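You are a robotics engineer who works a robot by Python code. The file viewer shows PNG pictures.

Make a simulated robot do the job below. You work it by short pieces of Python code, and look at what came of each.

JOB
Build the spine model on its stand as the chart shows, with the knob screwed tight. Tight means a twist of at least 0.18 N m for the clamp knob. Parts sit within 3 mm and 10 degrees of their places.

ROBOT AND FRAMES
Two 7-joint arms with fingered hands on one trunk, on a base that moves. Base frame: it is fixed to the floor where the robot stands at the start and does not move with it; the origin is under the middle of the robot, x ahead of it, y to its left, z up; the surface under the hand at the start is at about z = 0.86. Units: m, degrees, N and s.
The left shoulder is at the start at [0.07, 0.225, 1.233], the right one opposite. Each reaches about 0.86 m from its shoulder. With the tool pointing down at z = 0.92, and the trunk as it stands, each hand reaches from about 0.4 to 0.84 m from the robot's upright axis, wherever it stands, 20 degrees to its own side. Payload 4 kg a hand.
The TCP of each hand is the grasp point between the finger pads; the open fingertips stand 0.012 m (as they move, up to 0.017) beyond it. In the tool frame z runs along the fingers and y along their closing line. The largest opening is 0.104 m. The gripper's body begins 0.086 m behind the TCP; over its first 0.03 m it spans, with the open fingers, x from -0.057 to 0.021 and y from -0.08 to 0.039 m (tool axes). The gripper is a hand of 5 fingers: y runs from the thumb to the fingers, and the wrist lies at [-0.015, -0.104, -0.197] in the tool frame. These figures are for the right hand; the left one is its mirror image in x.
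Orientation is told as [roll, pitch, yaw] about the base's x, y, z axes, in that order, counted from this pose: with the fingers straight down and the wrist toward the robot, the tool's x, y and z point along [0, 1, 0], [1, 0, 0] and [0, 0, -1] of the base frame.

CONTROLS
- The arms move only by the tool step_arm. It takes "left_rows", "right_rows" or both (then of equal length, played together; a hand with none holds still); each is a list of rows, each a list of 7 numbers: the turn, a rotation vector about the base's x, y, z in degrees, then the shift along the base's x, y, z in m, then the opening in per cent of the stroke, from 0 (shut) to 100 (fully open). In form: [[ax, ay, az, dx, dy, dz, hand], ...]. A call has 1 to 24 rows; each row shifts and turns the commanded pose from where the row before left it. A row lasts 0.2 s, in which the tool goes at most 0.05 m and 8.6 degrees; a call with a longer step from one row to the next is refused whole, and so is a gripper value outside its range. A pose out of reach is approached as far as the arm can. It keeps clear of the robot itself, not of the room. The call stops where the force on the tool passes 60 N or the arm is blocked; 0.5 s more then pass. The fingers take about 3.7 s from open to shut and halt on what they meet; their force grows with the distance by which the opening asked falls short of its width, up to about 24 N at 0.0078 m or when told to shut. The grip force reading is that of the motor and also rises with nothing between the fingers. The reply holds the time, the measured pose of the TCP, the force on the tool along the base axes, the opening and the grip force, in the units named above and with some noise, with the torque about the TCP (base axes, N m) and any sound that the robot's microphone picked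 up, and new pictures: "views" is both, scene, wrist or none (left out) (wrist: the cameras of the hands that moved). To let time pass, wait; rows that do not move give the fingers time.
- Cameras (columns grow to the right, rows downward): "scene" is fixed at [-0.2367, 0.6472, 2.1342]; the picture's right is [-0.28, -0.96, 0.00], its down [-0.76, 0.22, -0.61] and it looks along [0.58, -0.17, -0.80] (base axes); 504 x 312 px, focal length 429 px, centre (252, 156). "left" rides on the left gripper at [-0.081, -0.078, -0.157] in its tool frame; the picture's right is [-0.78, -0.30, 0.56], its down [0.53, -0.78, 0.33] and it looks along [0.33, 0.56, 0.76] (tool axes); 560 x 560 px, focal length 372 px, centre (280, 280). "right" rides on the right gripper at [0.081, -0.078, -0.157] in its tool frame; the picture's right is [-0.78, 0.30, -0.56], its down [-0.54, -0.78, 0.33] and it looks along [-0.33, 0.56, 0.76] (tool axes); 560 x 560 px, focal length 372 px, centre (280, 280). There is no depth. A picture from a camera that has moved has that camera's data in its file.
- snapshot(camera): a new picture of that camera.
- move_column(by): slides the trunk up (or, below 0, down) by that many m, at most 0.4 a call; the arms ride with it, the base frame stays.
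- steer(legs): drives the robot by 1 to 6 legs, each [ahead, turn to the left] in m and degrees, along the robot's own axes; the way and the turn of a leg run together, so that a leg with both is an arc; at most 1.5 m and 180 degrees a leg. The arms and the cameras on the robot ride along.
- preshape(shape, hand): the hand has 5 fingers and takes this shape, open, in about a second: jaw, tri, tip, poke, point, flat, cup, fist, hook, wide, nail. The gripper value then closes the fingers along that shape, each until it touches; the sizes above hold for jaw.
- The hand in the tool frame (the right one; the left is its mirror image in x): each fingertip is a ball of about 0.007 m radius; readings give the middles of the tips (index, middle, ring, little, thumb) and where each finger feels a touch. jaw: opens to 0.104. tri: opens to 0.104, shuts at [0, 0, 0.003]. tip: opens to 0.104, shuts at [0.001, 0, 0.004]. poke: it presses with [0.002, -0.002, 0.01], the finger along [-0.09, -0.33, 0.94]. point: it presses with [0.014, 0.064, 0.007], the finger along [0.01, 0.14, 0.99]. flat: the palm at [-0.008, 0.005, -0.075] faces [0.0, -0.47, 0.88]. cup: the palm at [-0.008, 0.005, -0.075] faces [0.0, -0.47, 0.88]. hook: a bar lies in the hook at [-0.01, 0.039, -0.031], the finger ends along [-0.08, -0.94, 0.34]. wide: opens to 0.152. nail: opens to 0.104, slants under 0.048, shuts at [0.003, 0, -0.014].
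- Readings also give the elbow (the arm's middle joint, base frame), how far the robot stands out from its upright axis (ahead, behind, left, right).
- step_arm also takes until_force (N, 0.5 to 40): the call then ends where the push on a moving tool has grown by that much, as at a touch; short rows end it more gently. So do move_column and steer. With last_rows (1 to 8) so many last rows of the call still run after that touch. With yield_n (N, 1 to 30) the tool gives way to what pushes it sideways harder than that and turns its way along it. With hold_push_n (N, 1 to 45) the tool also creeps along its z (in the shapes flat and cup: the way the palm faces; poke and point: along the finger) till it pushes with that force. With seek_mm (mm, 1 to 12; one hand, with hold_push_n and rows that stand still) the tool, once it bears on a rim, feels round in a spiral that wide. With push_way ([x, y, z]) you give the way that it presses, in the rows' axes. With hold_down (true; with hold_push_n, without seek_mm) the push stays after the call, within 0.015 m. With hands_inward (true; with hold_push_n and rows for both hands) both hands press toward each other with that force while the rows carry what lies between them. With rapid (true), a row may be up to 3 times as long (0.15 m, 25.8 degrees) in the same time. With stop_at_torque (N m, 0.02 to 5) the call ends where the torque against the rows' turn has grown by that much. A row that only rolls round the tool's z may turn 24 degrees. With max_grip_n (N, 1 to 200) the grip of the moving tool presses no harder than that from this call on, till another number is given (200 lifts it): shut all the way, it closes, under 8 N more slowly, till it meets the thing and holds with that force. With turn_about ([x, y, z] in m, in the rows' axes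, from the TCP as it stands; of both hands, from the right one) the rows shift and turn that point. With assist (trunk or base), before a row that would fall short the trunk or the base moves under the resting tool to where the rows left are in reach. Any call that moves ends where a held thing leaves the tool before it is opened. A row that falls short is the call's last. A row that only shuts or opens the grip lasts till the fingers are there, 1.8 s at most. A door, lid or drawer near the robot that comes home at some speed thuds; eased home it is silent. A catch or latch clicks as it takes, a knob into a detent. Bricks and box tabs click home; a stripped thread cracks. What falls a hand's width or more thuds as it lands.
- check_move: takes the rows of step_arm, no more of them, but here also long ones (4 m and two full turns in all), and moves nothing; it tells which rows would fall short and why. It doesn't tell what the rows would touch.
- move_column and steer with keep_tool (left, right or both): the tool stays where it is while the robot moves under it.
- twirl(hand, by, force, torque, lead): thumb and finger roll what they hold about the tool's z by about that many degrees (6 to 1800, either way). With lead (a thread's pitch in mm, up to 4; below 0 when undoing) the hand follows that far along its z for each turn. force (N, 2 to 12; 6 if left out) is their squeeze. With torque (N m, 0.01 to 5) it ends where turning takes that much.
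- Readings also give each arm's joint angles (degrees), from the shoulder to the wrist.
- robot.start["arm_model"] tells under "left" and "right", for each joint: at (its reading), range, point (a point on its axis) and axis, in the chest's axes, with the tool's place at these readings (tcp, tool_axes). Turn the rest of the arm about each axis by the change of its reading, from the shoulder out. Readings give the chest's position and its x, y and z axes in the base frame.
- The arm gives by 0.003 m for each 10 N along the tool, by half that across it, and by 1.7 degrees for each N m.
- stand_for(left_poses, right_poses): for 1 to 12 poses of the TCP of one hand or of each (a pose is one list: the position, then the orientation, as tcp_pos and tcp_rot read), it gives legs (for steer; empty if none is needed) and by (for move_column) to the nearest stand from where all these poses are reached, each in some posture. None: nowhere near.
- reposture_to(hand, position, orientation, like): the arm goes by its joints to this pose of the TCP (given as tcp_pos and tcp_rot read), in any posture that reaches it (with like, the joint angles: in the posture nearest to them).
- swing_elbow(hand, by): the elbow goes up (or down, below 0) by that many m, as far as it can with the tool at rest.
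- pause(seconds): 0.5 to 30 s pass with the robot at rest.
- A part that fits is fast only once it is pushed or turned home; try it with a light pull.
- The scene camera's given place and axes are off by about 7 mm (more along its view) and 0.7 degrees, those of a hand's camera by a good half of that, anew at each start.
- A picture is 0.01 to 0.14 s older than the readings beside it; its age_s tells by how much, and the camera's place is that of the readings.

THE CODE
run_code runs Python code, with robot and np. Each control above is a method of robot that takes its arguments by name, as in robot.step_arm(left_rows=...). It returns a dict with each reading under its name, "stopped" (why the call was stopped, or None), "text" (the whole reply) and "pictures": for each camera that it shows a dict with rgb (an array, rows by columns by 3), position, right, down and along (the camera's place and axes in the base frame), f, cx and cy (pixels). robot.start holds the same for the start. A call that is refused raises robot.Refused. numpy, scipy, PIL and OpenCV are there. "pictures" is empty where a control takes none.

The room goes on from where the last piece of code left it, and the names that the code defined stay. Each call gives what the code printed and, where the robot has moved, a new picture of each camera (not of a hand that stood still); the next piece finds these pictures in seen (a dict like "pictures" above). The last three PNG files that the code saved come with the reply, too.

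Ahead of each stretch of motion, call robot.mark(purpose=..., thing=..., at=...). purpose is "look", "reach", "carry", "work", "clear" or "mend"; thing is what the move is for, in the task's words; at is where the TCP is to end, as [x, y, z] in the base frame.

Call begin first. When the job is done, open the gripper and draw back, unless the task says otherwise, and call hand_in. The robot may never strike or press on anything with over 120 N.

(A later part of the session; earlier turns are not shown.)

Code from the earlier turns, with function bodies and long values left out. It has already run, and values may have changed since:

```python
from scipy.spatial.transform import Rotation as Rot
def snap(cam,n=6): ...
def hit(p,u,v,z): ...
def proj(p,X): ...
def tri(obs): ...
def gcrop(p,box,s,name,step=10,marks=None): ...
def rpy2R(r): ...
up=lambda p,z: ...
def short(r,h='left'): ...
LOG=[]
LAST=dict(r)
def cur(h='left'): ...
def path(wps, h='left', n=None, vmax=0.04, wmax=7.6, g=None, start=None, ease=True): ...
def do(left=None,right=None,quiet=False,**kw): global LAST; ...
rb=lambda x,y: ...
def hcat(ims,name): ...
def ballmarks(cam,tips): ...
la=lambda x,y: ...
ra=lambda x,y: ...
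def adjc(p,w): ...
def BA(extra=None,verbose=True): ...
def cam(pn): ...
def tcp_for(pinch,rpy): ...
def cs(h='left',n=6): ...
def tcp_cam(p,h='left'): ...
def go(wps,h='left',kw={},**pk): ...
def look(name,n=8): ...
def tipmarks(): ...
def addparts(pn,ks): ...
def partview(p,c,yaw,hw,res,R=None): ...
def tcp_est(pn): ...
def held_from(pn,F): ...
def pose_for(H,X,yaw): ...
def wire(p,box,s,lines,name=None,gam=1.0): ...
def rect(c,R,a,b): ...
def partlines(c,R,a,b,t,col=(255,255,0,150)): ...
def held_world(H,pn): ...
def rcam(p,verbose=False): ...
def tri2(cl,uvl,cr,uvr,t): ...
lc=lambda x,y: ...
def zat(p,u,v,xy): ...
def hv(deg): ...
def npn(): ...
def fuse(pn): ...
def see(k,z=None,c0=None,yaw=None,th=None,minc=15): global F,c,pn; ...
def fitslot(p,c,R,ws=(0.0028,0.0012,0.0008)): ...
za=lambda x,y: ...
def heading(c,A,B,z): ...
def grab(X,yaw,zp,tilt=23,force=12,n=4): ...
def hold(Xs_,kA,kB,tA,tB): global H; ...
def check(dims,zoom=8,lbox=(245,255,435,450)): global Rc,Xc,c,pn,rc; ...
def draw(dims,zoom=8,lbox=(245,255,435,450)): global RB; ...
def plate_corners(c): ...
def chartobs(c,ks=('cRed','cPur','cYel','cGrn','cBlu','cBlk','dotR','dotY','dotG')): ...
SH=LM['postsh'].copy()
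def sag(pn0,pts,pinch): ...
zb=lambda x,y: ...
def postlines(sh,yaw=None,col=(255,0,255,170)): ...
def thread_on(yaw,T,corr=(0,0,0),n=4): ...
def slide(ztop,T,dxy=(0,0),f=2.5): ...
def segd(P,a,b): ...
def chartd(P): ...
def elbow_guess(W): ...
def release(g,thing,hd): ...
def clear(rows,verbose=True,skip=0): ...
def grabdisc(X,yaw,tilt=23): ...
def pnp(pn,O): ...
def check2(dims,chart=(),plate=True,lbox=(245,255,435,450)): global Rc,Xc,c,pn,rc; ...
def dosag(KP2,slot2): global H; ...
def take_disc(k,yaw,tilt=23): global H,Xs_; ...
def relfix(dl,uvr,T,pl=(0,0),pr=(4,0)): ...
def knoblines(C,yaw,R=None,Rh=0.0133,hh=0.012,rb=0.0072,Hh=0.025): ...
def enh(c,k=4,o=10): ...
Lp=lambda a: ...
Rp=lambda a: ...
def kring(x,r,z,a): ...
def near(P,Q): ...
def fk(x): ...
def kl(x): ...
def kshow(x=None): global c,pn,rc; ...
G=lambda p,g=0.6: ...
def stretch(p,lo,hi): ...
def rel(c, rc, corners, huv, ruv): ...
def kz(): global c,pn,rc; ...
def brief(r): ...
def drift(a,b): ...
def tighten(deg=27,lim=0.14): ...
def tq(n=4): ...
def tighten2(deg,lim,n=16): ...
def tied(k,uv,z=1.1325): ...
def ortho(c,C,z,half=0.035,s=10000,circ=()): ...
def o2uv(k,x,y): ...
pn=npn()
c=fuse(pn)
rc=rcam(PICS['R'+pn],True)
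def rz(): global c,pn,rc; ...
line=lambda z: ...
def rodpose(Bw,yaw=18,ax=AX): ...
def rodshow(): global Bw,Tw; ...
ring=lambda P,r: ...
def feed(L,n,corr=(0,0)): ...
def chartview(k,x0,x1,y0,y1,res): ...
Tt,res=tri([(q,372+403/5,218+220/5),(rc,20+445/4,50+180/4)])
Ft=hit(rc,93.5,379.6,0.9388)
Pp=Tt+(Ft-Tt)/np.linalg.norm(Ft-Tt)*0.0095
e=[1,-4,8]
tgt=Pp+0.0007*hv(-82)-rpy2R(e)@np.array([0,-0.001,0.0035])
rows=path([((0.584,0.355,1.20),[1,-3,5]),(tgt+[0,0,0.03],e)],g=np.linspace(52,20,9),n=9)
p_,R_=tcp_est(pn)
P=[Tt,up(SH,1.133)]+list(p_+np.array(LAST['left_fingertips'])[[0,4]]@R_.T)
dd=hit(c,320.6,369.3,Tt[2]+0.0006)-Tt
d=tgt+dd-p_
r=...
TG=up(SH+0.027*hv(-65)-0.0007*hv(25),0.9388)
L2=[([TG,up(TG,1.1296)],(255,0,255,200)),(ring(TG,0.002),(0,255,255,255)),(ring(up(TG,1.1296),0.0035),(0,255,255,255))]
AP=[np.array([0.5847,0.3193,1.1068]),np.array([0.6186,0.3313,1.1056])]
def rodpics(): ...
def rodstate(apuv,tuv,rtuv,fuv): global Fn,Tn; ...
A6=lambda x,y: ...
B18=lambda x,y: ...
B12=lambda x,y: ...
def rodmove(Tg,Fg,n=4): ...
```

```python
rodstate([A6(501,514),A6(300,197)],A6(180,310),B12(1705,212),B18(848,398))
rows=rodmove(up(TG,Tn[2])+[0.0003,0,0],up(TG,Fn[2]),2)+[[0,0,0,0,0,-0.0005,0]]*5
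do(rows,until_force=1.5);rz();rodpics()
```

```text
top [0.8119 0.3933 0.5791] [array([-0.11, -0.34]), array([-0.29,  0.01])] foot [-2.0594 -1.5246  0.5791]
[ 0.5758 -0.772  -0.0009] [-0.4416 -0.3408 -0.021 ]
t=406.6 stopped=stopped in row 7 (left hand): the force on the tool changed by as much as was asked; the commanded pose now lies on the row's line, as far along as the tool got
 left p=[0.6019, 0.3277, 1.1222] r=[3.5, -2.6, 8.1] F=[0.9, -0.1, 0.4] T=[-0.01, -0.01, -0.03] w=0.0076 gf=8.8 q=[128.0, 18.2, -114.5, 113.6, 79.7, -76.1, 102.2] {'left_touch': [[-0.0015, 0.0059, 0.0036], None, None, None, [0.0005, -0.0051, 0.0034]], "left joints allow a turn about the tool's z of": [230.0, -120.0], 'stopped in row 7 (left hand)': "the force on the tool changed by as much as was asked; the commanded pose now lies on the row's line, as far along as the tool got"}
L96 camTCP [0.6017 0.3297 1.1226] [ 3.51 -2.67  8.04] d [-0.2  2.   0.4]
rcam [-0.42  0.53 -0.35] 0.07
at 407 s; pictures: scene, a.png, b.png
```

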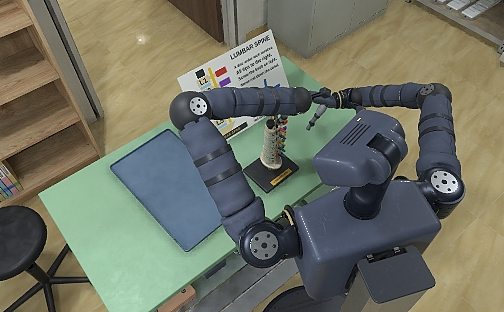

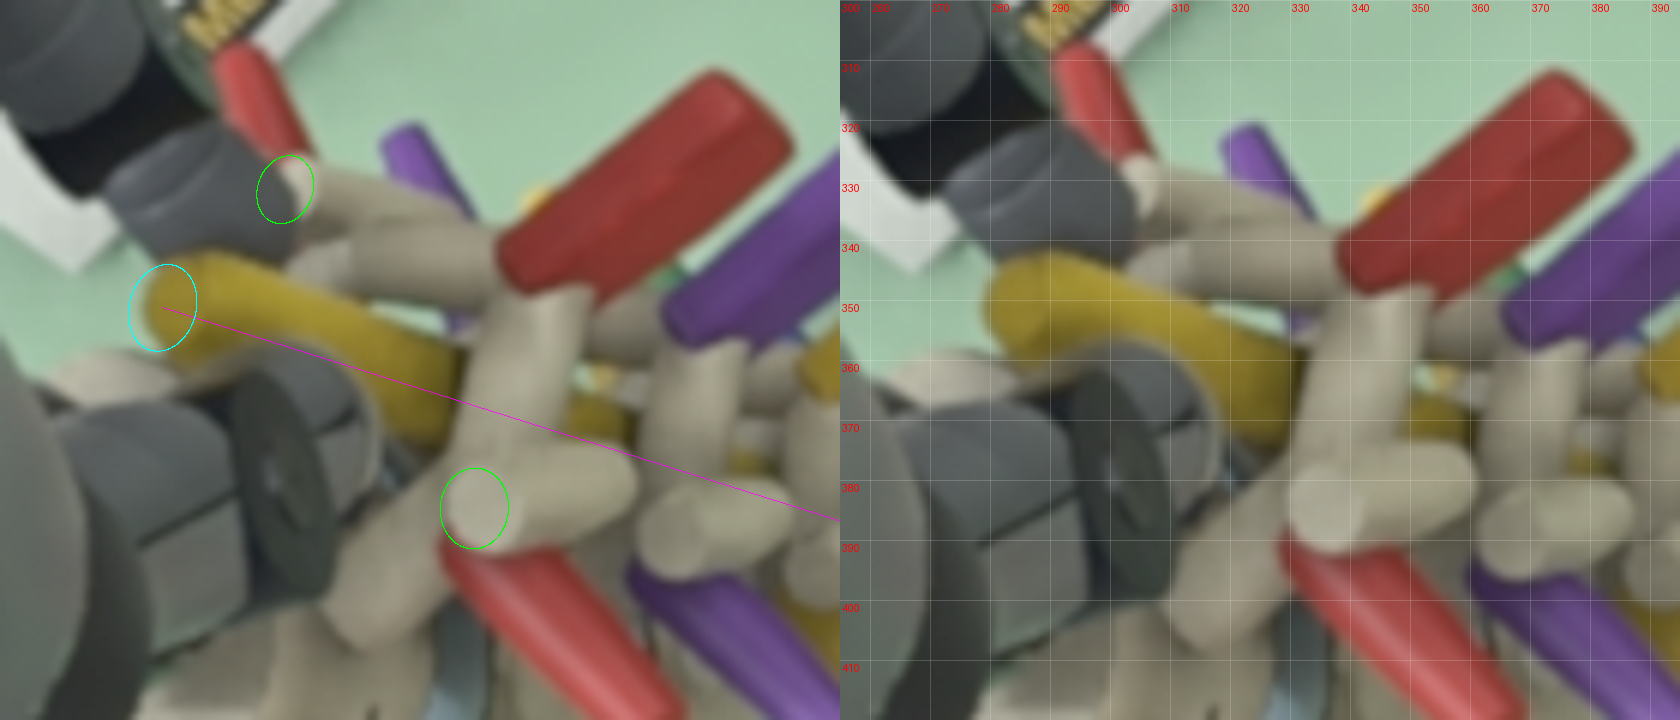

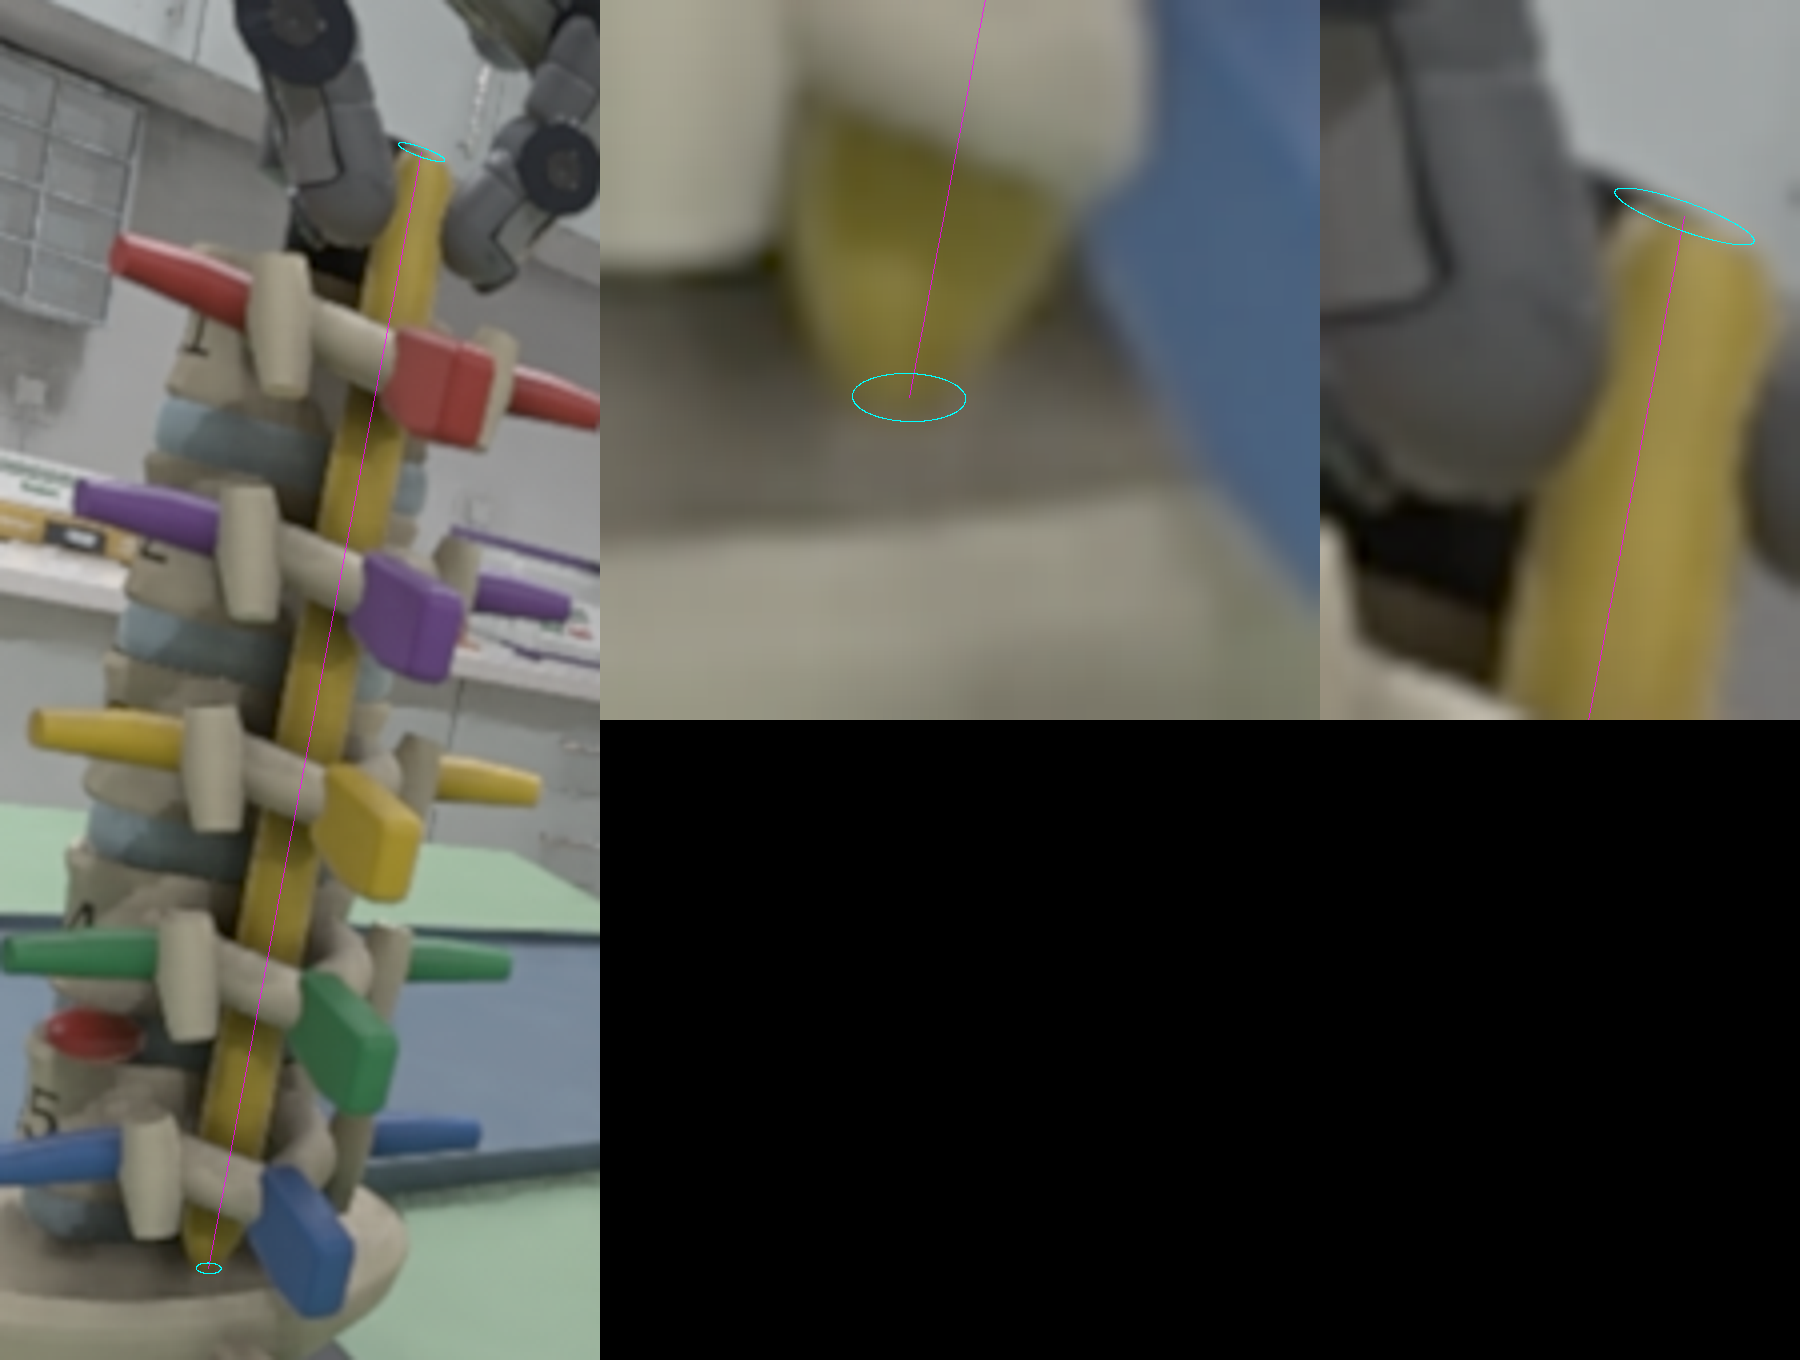

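```python
rodstate([A6(485,510),A6(289,191)],A6(178,310),B12(1690,230),B18(897,385))
robot.mark(purpose='clear',thing='nerve rod',at=[0.55,0.43,1.25])
do([[0,0,0,0,0,0,11],[0,0,0,0,0,0,16]]+[[0,0,0,0,0,0,16]]*4);rz();rodpics()
```

```text
top [ 0.1661 -0.295  -0.6846] [array([-0.14, -0.42]), array([-0.35,  0.02])] foot [-0.5197  0.9686  0.    ]
t=408.6 stopped=None
 left p=[0.6019, 0.3277, 1.1219] r=[3.5, -2.6, 8.1] F=[0.2, -0.5, -0.2] T=[-0.01, 0.02, 0.01] w=0.0175 gf=0.0 q=[128.0, 18.2, -114.5, 113.6, 79.7, -76.1, 102.2] {'left_mean force': [-0.02, -0.01, 0.24], 'right_mean force': [0.04, 0.1, -0.03], "left joints allow a turn about the tool's z of": [230.0, -120.0]}
L97 camTCP [0.6018 0.3297 1.1223] [ 3.51 -2.67  8.04] d [-0.1  2.   0.4]
rcam [-0.35  0.68 -0.3 ] 0.09
at 409 s; pictures: scene, left, a.png, b.png
```

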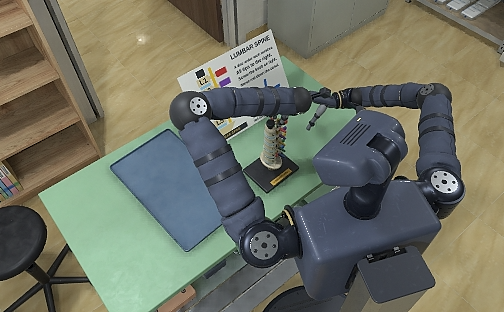

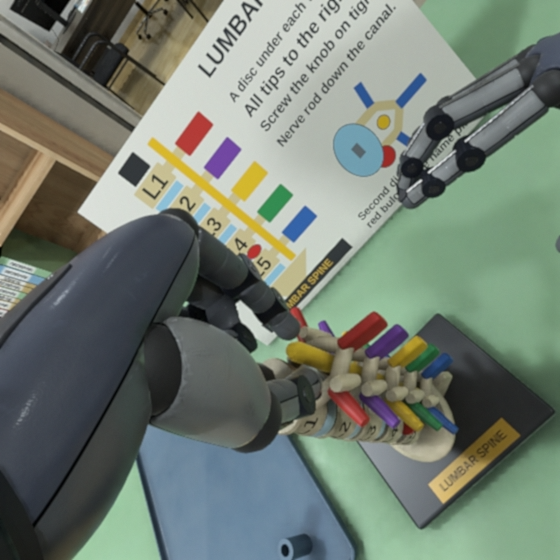

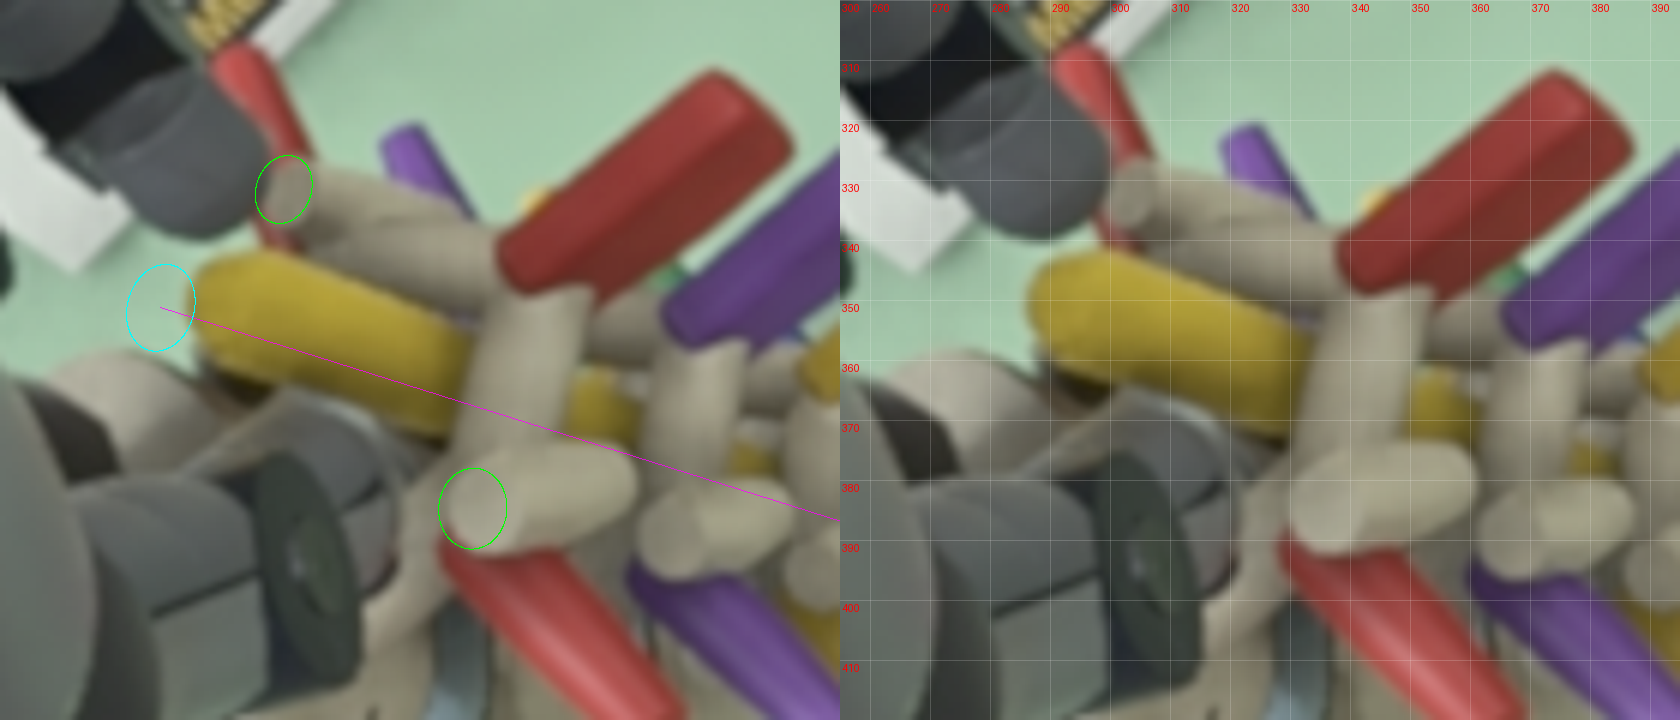

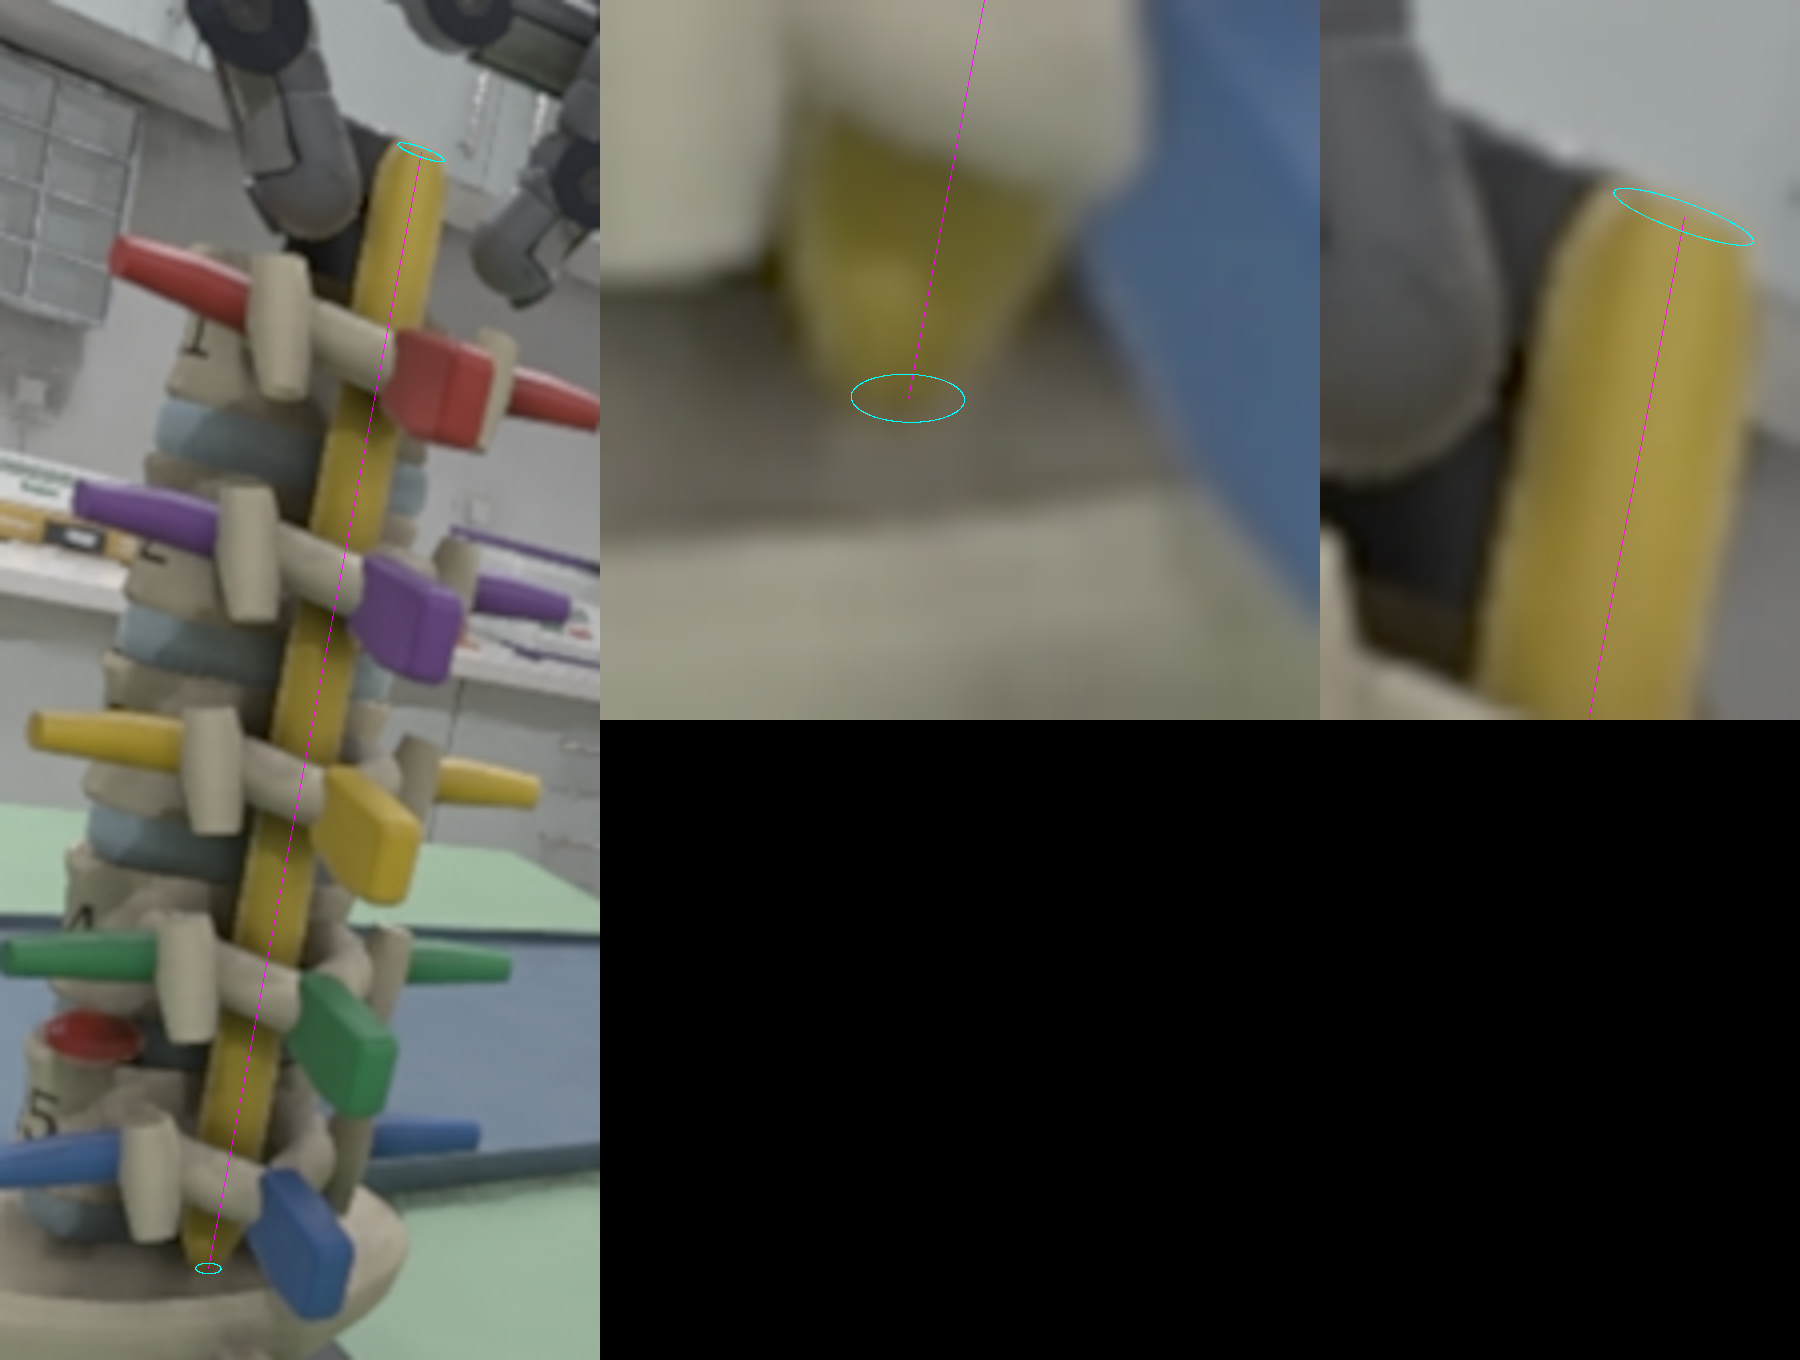

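```python
rodstate([A6(485,510),A6(289,191)],A6(222,307),B12(1672,203),B18(897,388))
p0,_=cur();e0=LAST['left_tcp_rot']
rows=path([(p0+[0,0,0.04],e0),((0.585,0.36,1.215),[1,-1,5]),((0.535,0.45,1.27),[0,0,-10])],g=np.r_[17,20,23,np.linspace(28,75,10)],n=13)
clear(rows);do(rows);robot.pause(seconds=2.0)
rz();drift('RL75','R'+pn)
hcat([wire(rc,(40,60,190,400),4,L2,gam=.7),wire(rc,(75,355,115,395),18,L2,gam=.55),wire(rc,(115,80,155,140),12,L2,gam=.7)],'b.png')
u,v=proj(c,up(SH,1.11)).astype(int);b=(u-45,v-65,u+75,v+55);print(b)
hcat([wire(c,b,7,L2+[(ring(up(SH,1.1325),0.0135),(0,255,255,255))],gam=.8),gcrop(G(c,.8),b,7,None,20)],'a.png')
```

```text
top [-1.015  -4.5511 -0.6181] [array([-0.26, -0.76]), array([-0.63,  0.03])] foot [-0.4602  0.789   0.    ]
13 {'rod': (0.178, 0, 26), 'post': (0.027, 0, 1), 'chart': (0.269, 0, 0), 'right': (0.094, 0, 0)} ok
t=411.7 stopped=None
 left p=[0.5339, 0.4511, 1.2691] r=[0.0, -0.2, -10.0] F=[0.5, -0.6, -0.1] T=[-0.02, 0.01, 0.01] w=0.0777 gf=0.1 q=[141.6, 51.8, -101.2, 120.6, 100.3, -80.5, 59.8] {"left joints allow a turn about the tool's z of": [170.0, -150.0]}
L98 camTCP [0.5348 0.4512 1.2695] [ -0.19  -0.13 -10.19] d [0.9 0.1 0.4]
rcam [-0.33  0.59 -0.05] 0.15
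[[-10.880000114440918, -1.9199999570846558], [-7.139999866485596, -0.6700000166893005], [-4.190000057220459, 0.3700000047683716], [-2.630000114440918, 0.8399999737739563], [-1.809999942779541, 1.1399999856948853], [0.9700000286102295, 0.5600000023841858], [-0.1599999964237213, -0.019999999552965164]]
(np.int64(397), np.int64(199), np.int64(517), np.int64(319))
at 414 s; pictures: scene, left, b.png, a.png
```

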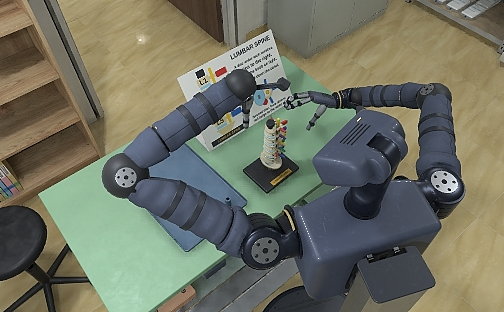

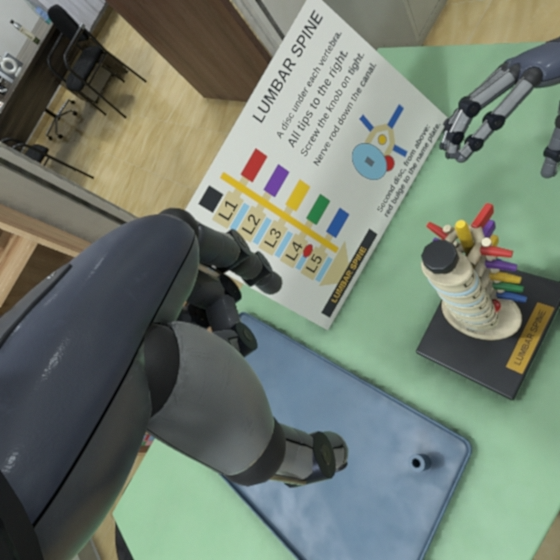

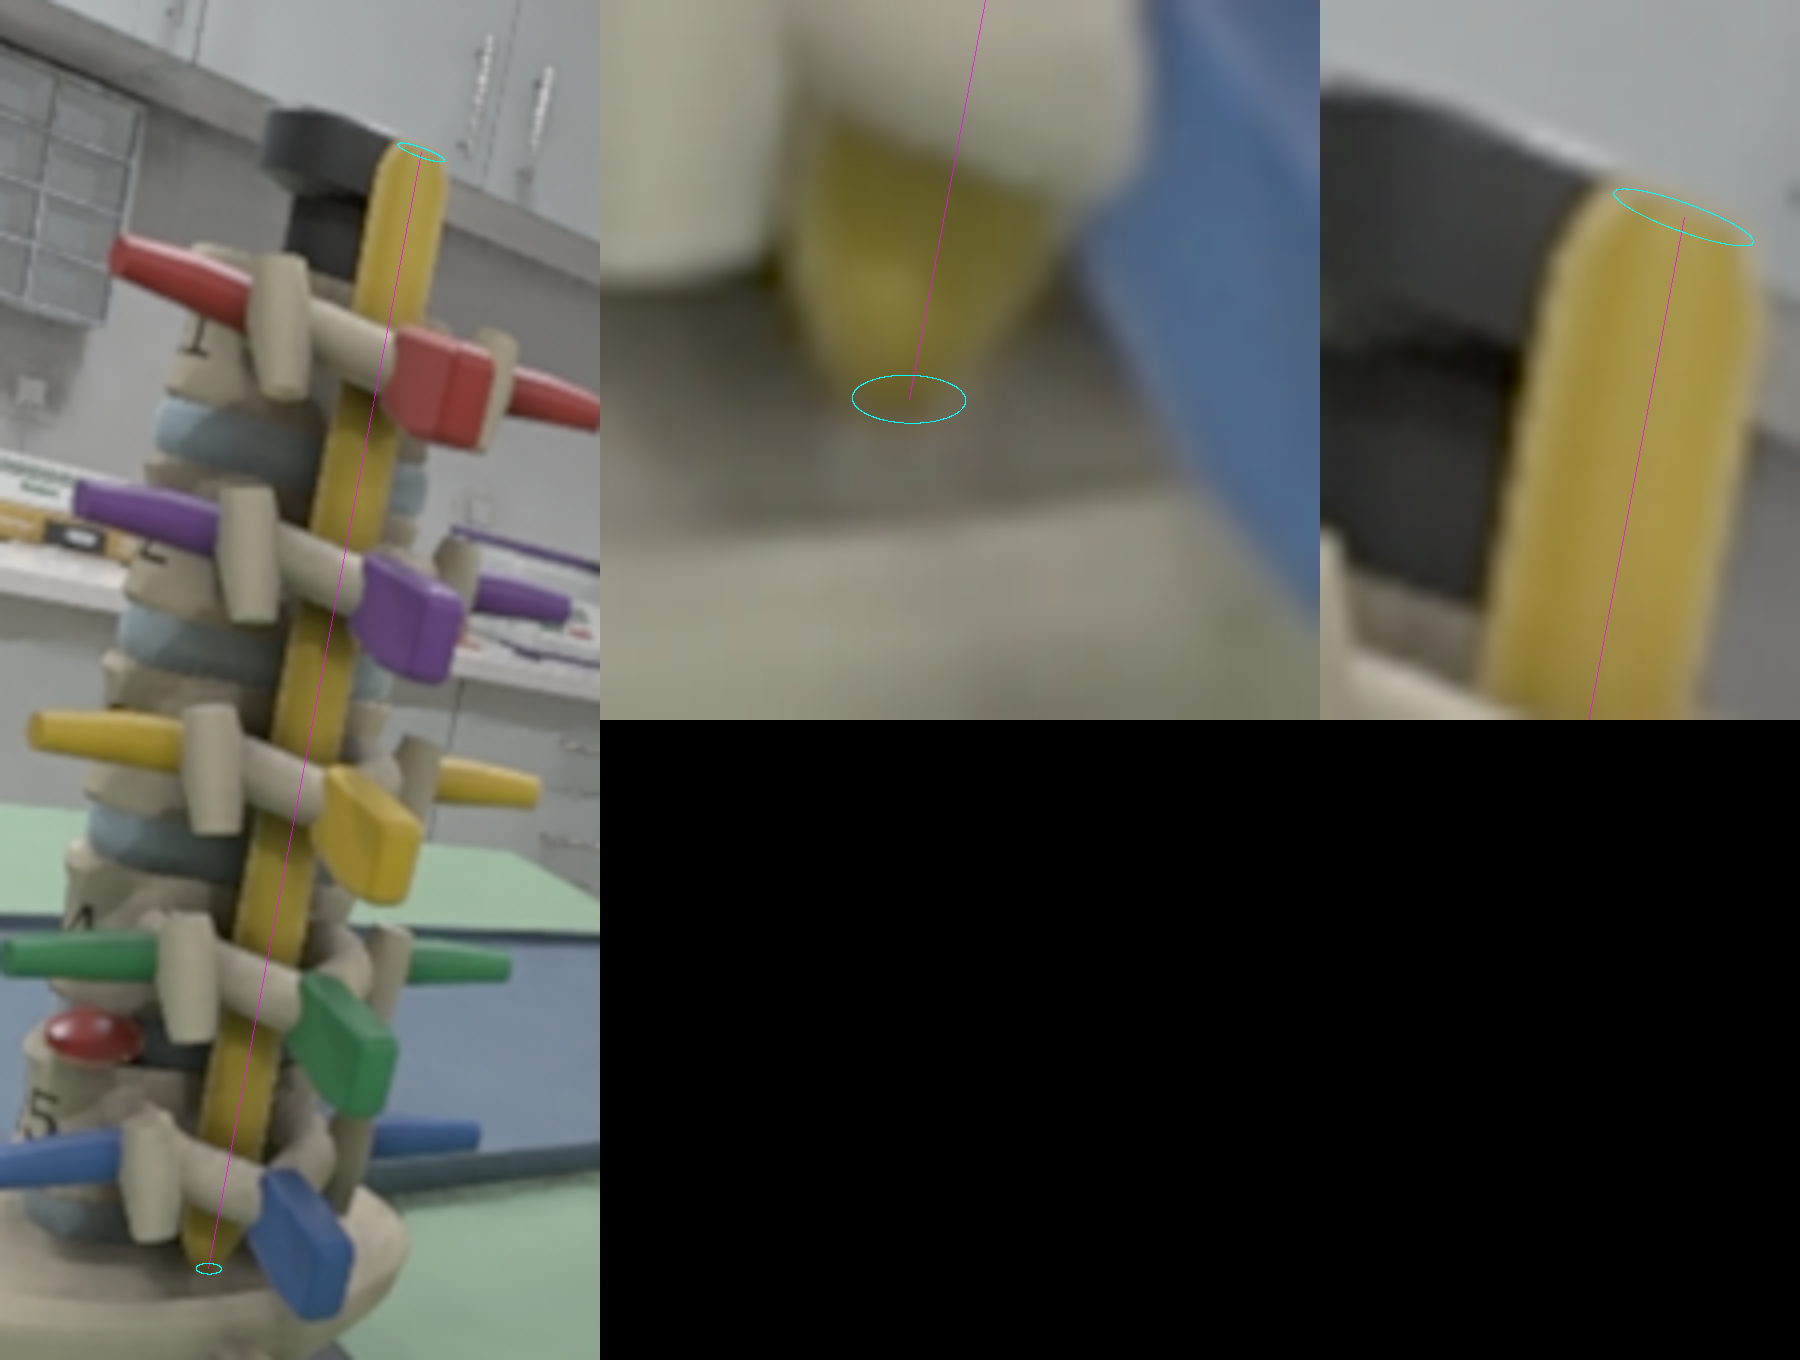

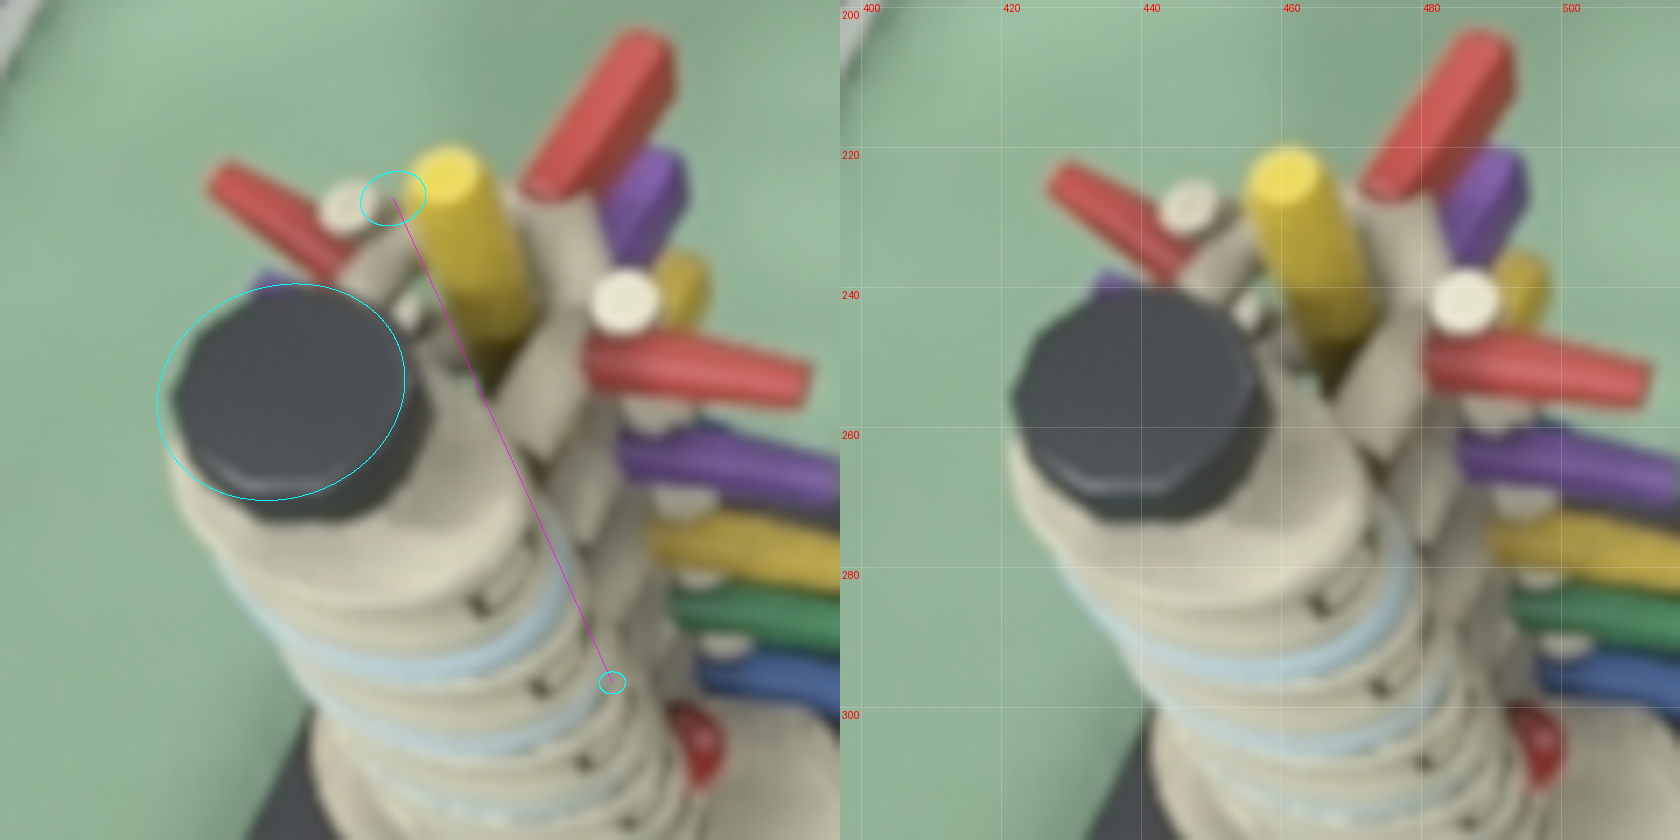

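```python
pr,_=cur('right');er=LAST['right_tcp_rot'];tg=pr+[-0.03,-0.08,0.03]
rows=path([(tg,er)],h='right',g=100,n=6);ok=short(robot.check_move(right_rows=rows));print(ok)
if ok=='ok':
    robot.mark(purpose='clear',thing='spine model',at=list(map(float,tg)))
    do(right=rows)
pR=snap('right',8);pL=snap('left',8)
u,v=proj(pR,up(SH,1.0)).astype(int)
hcat([gcrop(G(pR,.75),(max(0,u-110),max(0,v-170),u+130,v+170),3,None,0),gcrop(G(pL,.8),(390,180,560,410),4,None,0)],'a.png')
print([ (r['time_s'],r.get('sound') or r.get('sounds')) for r in LOG if r.get('sound') or r.get('sounds')])
```

```text
ok
t=415.3 stopped=None
 right p=[0.6524, 0.1392, 1.0435] r=[32.6, -47.4, 58.4] F=[-0.2, 0.0, -0.9] T=[0.02, 0.04, 0.01] w=0.1038 gf=0.0 q=[96.8, 45.0, -133.7, 74.4, -146.2, -67.8, -107.1] {"right joints allow a turn about the tool's z of": [60.0, -70.0]}
[]
at 415 s; pictures: scene, right, a.png
```

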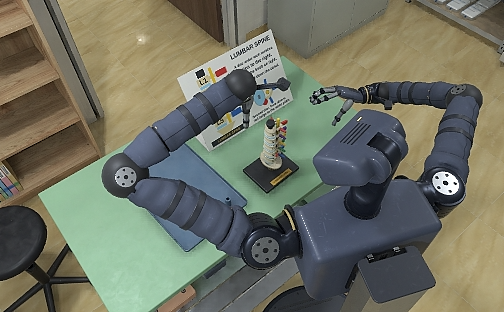

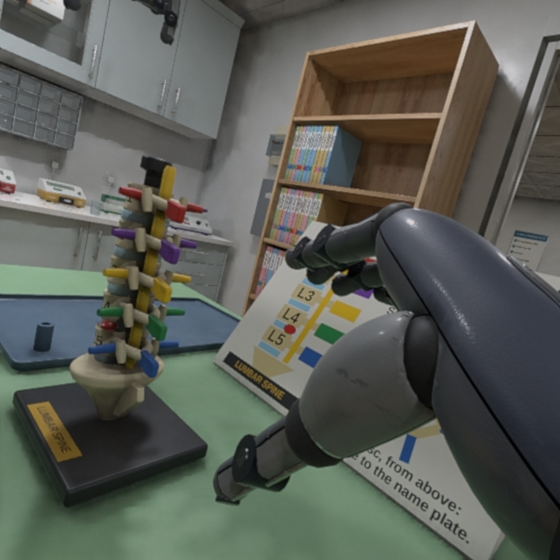

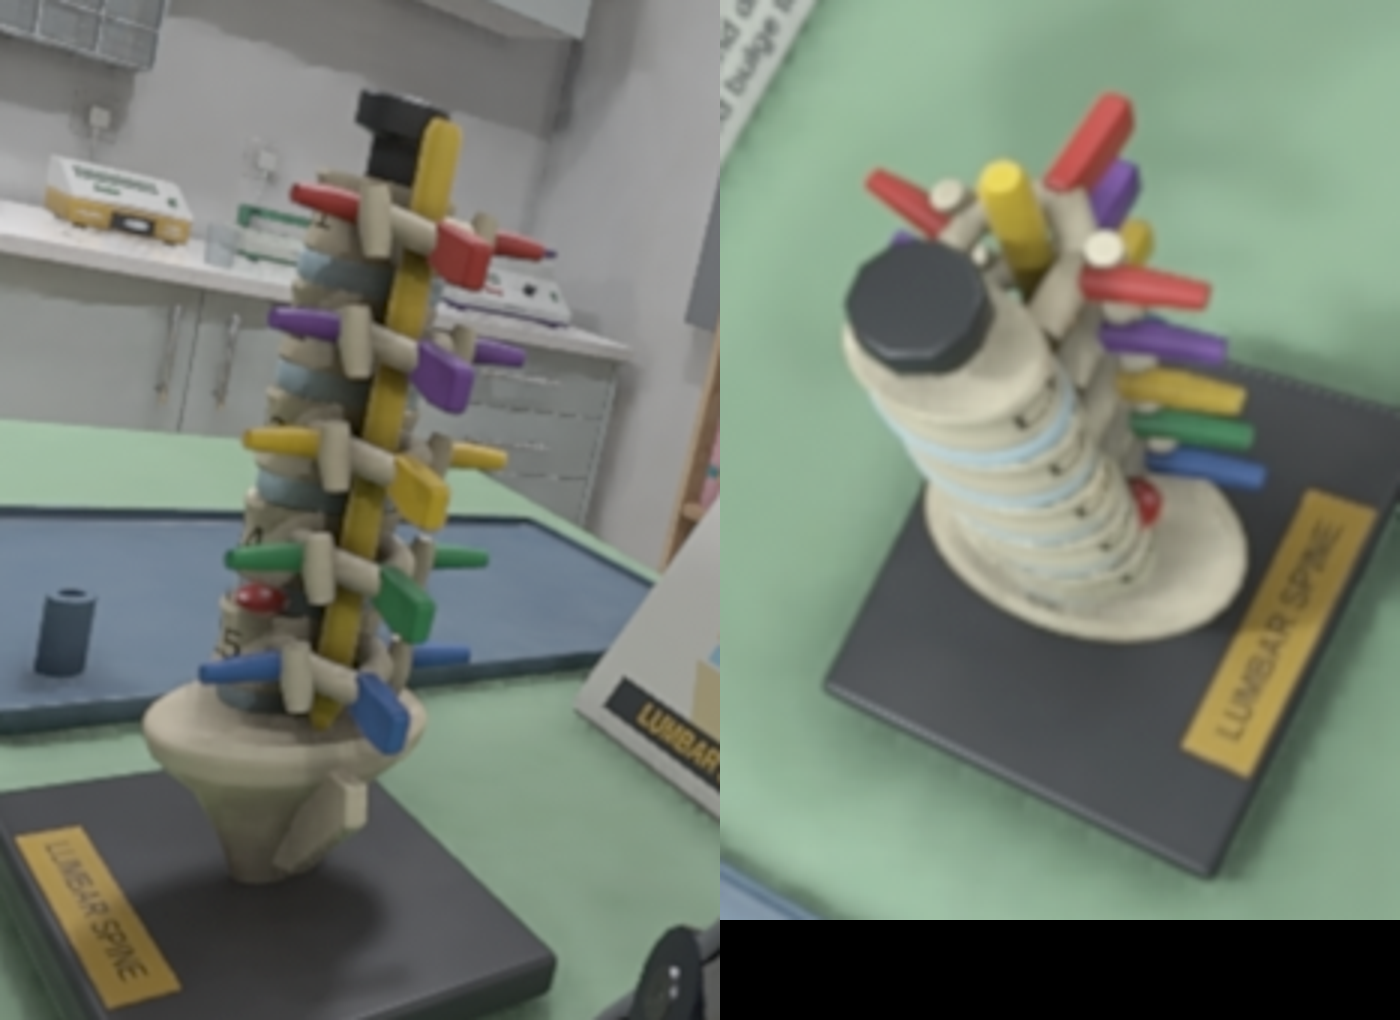

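Request:
hand_in()

```text
Handed in.
```

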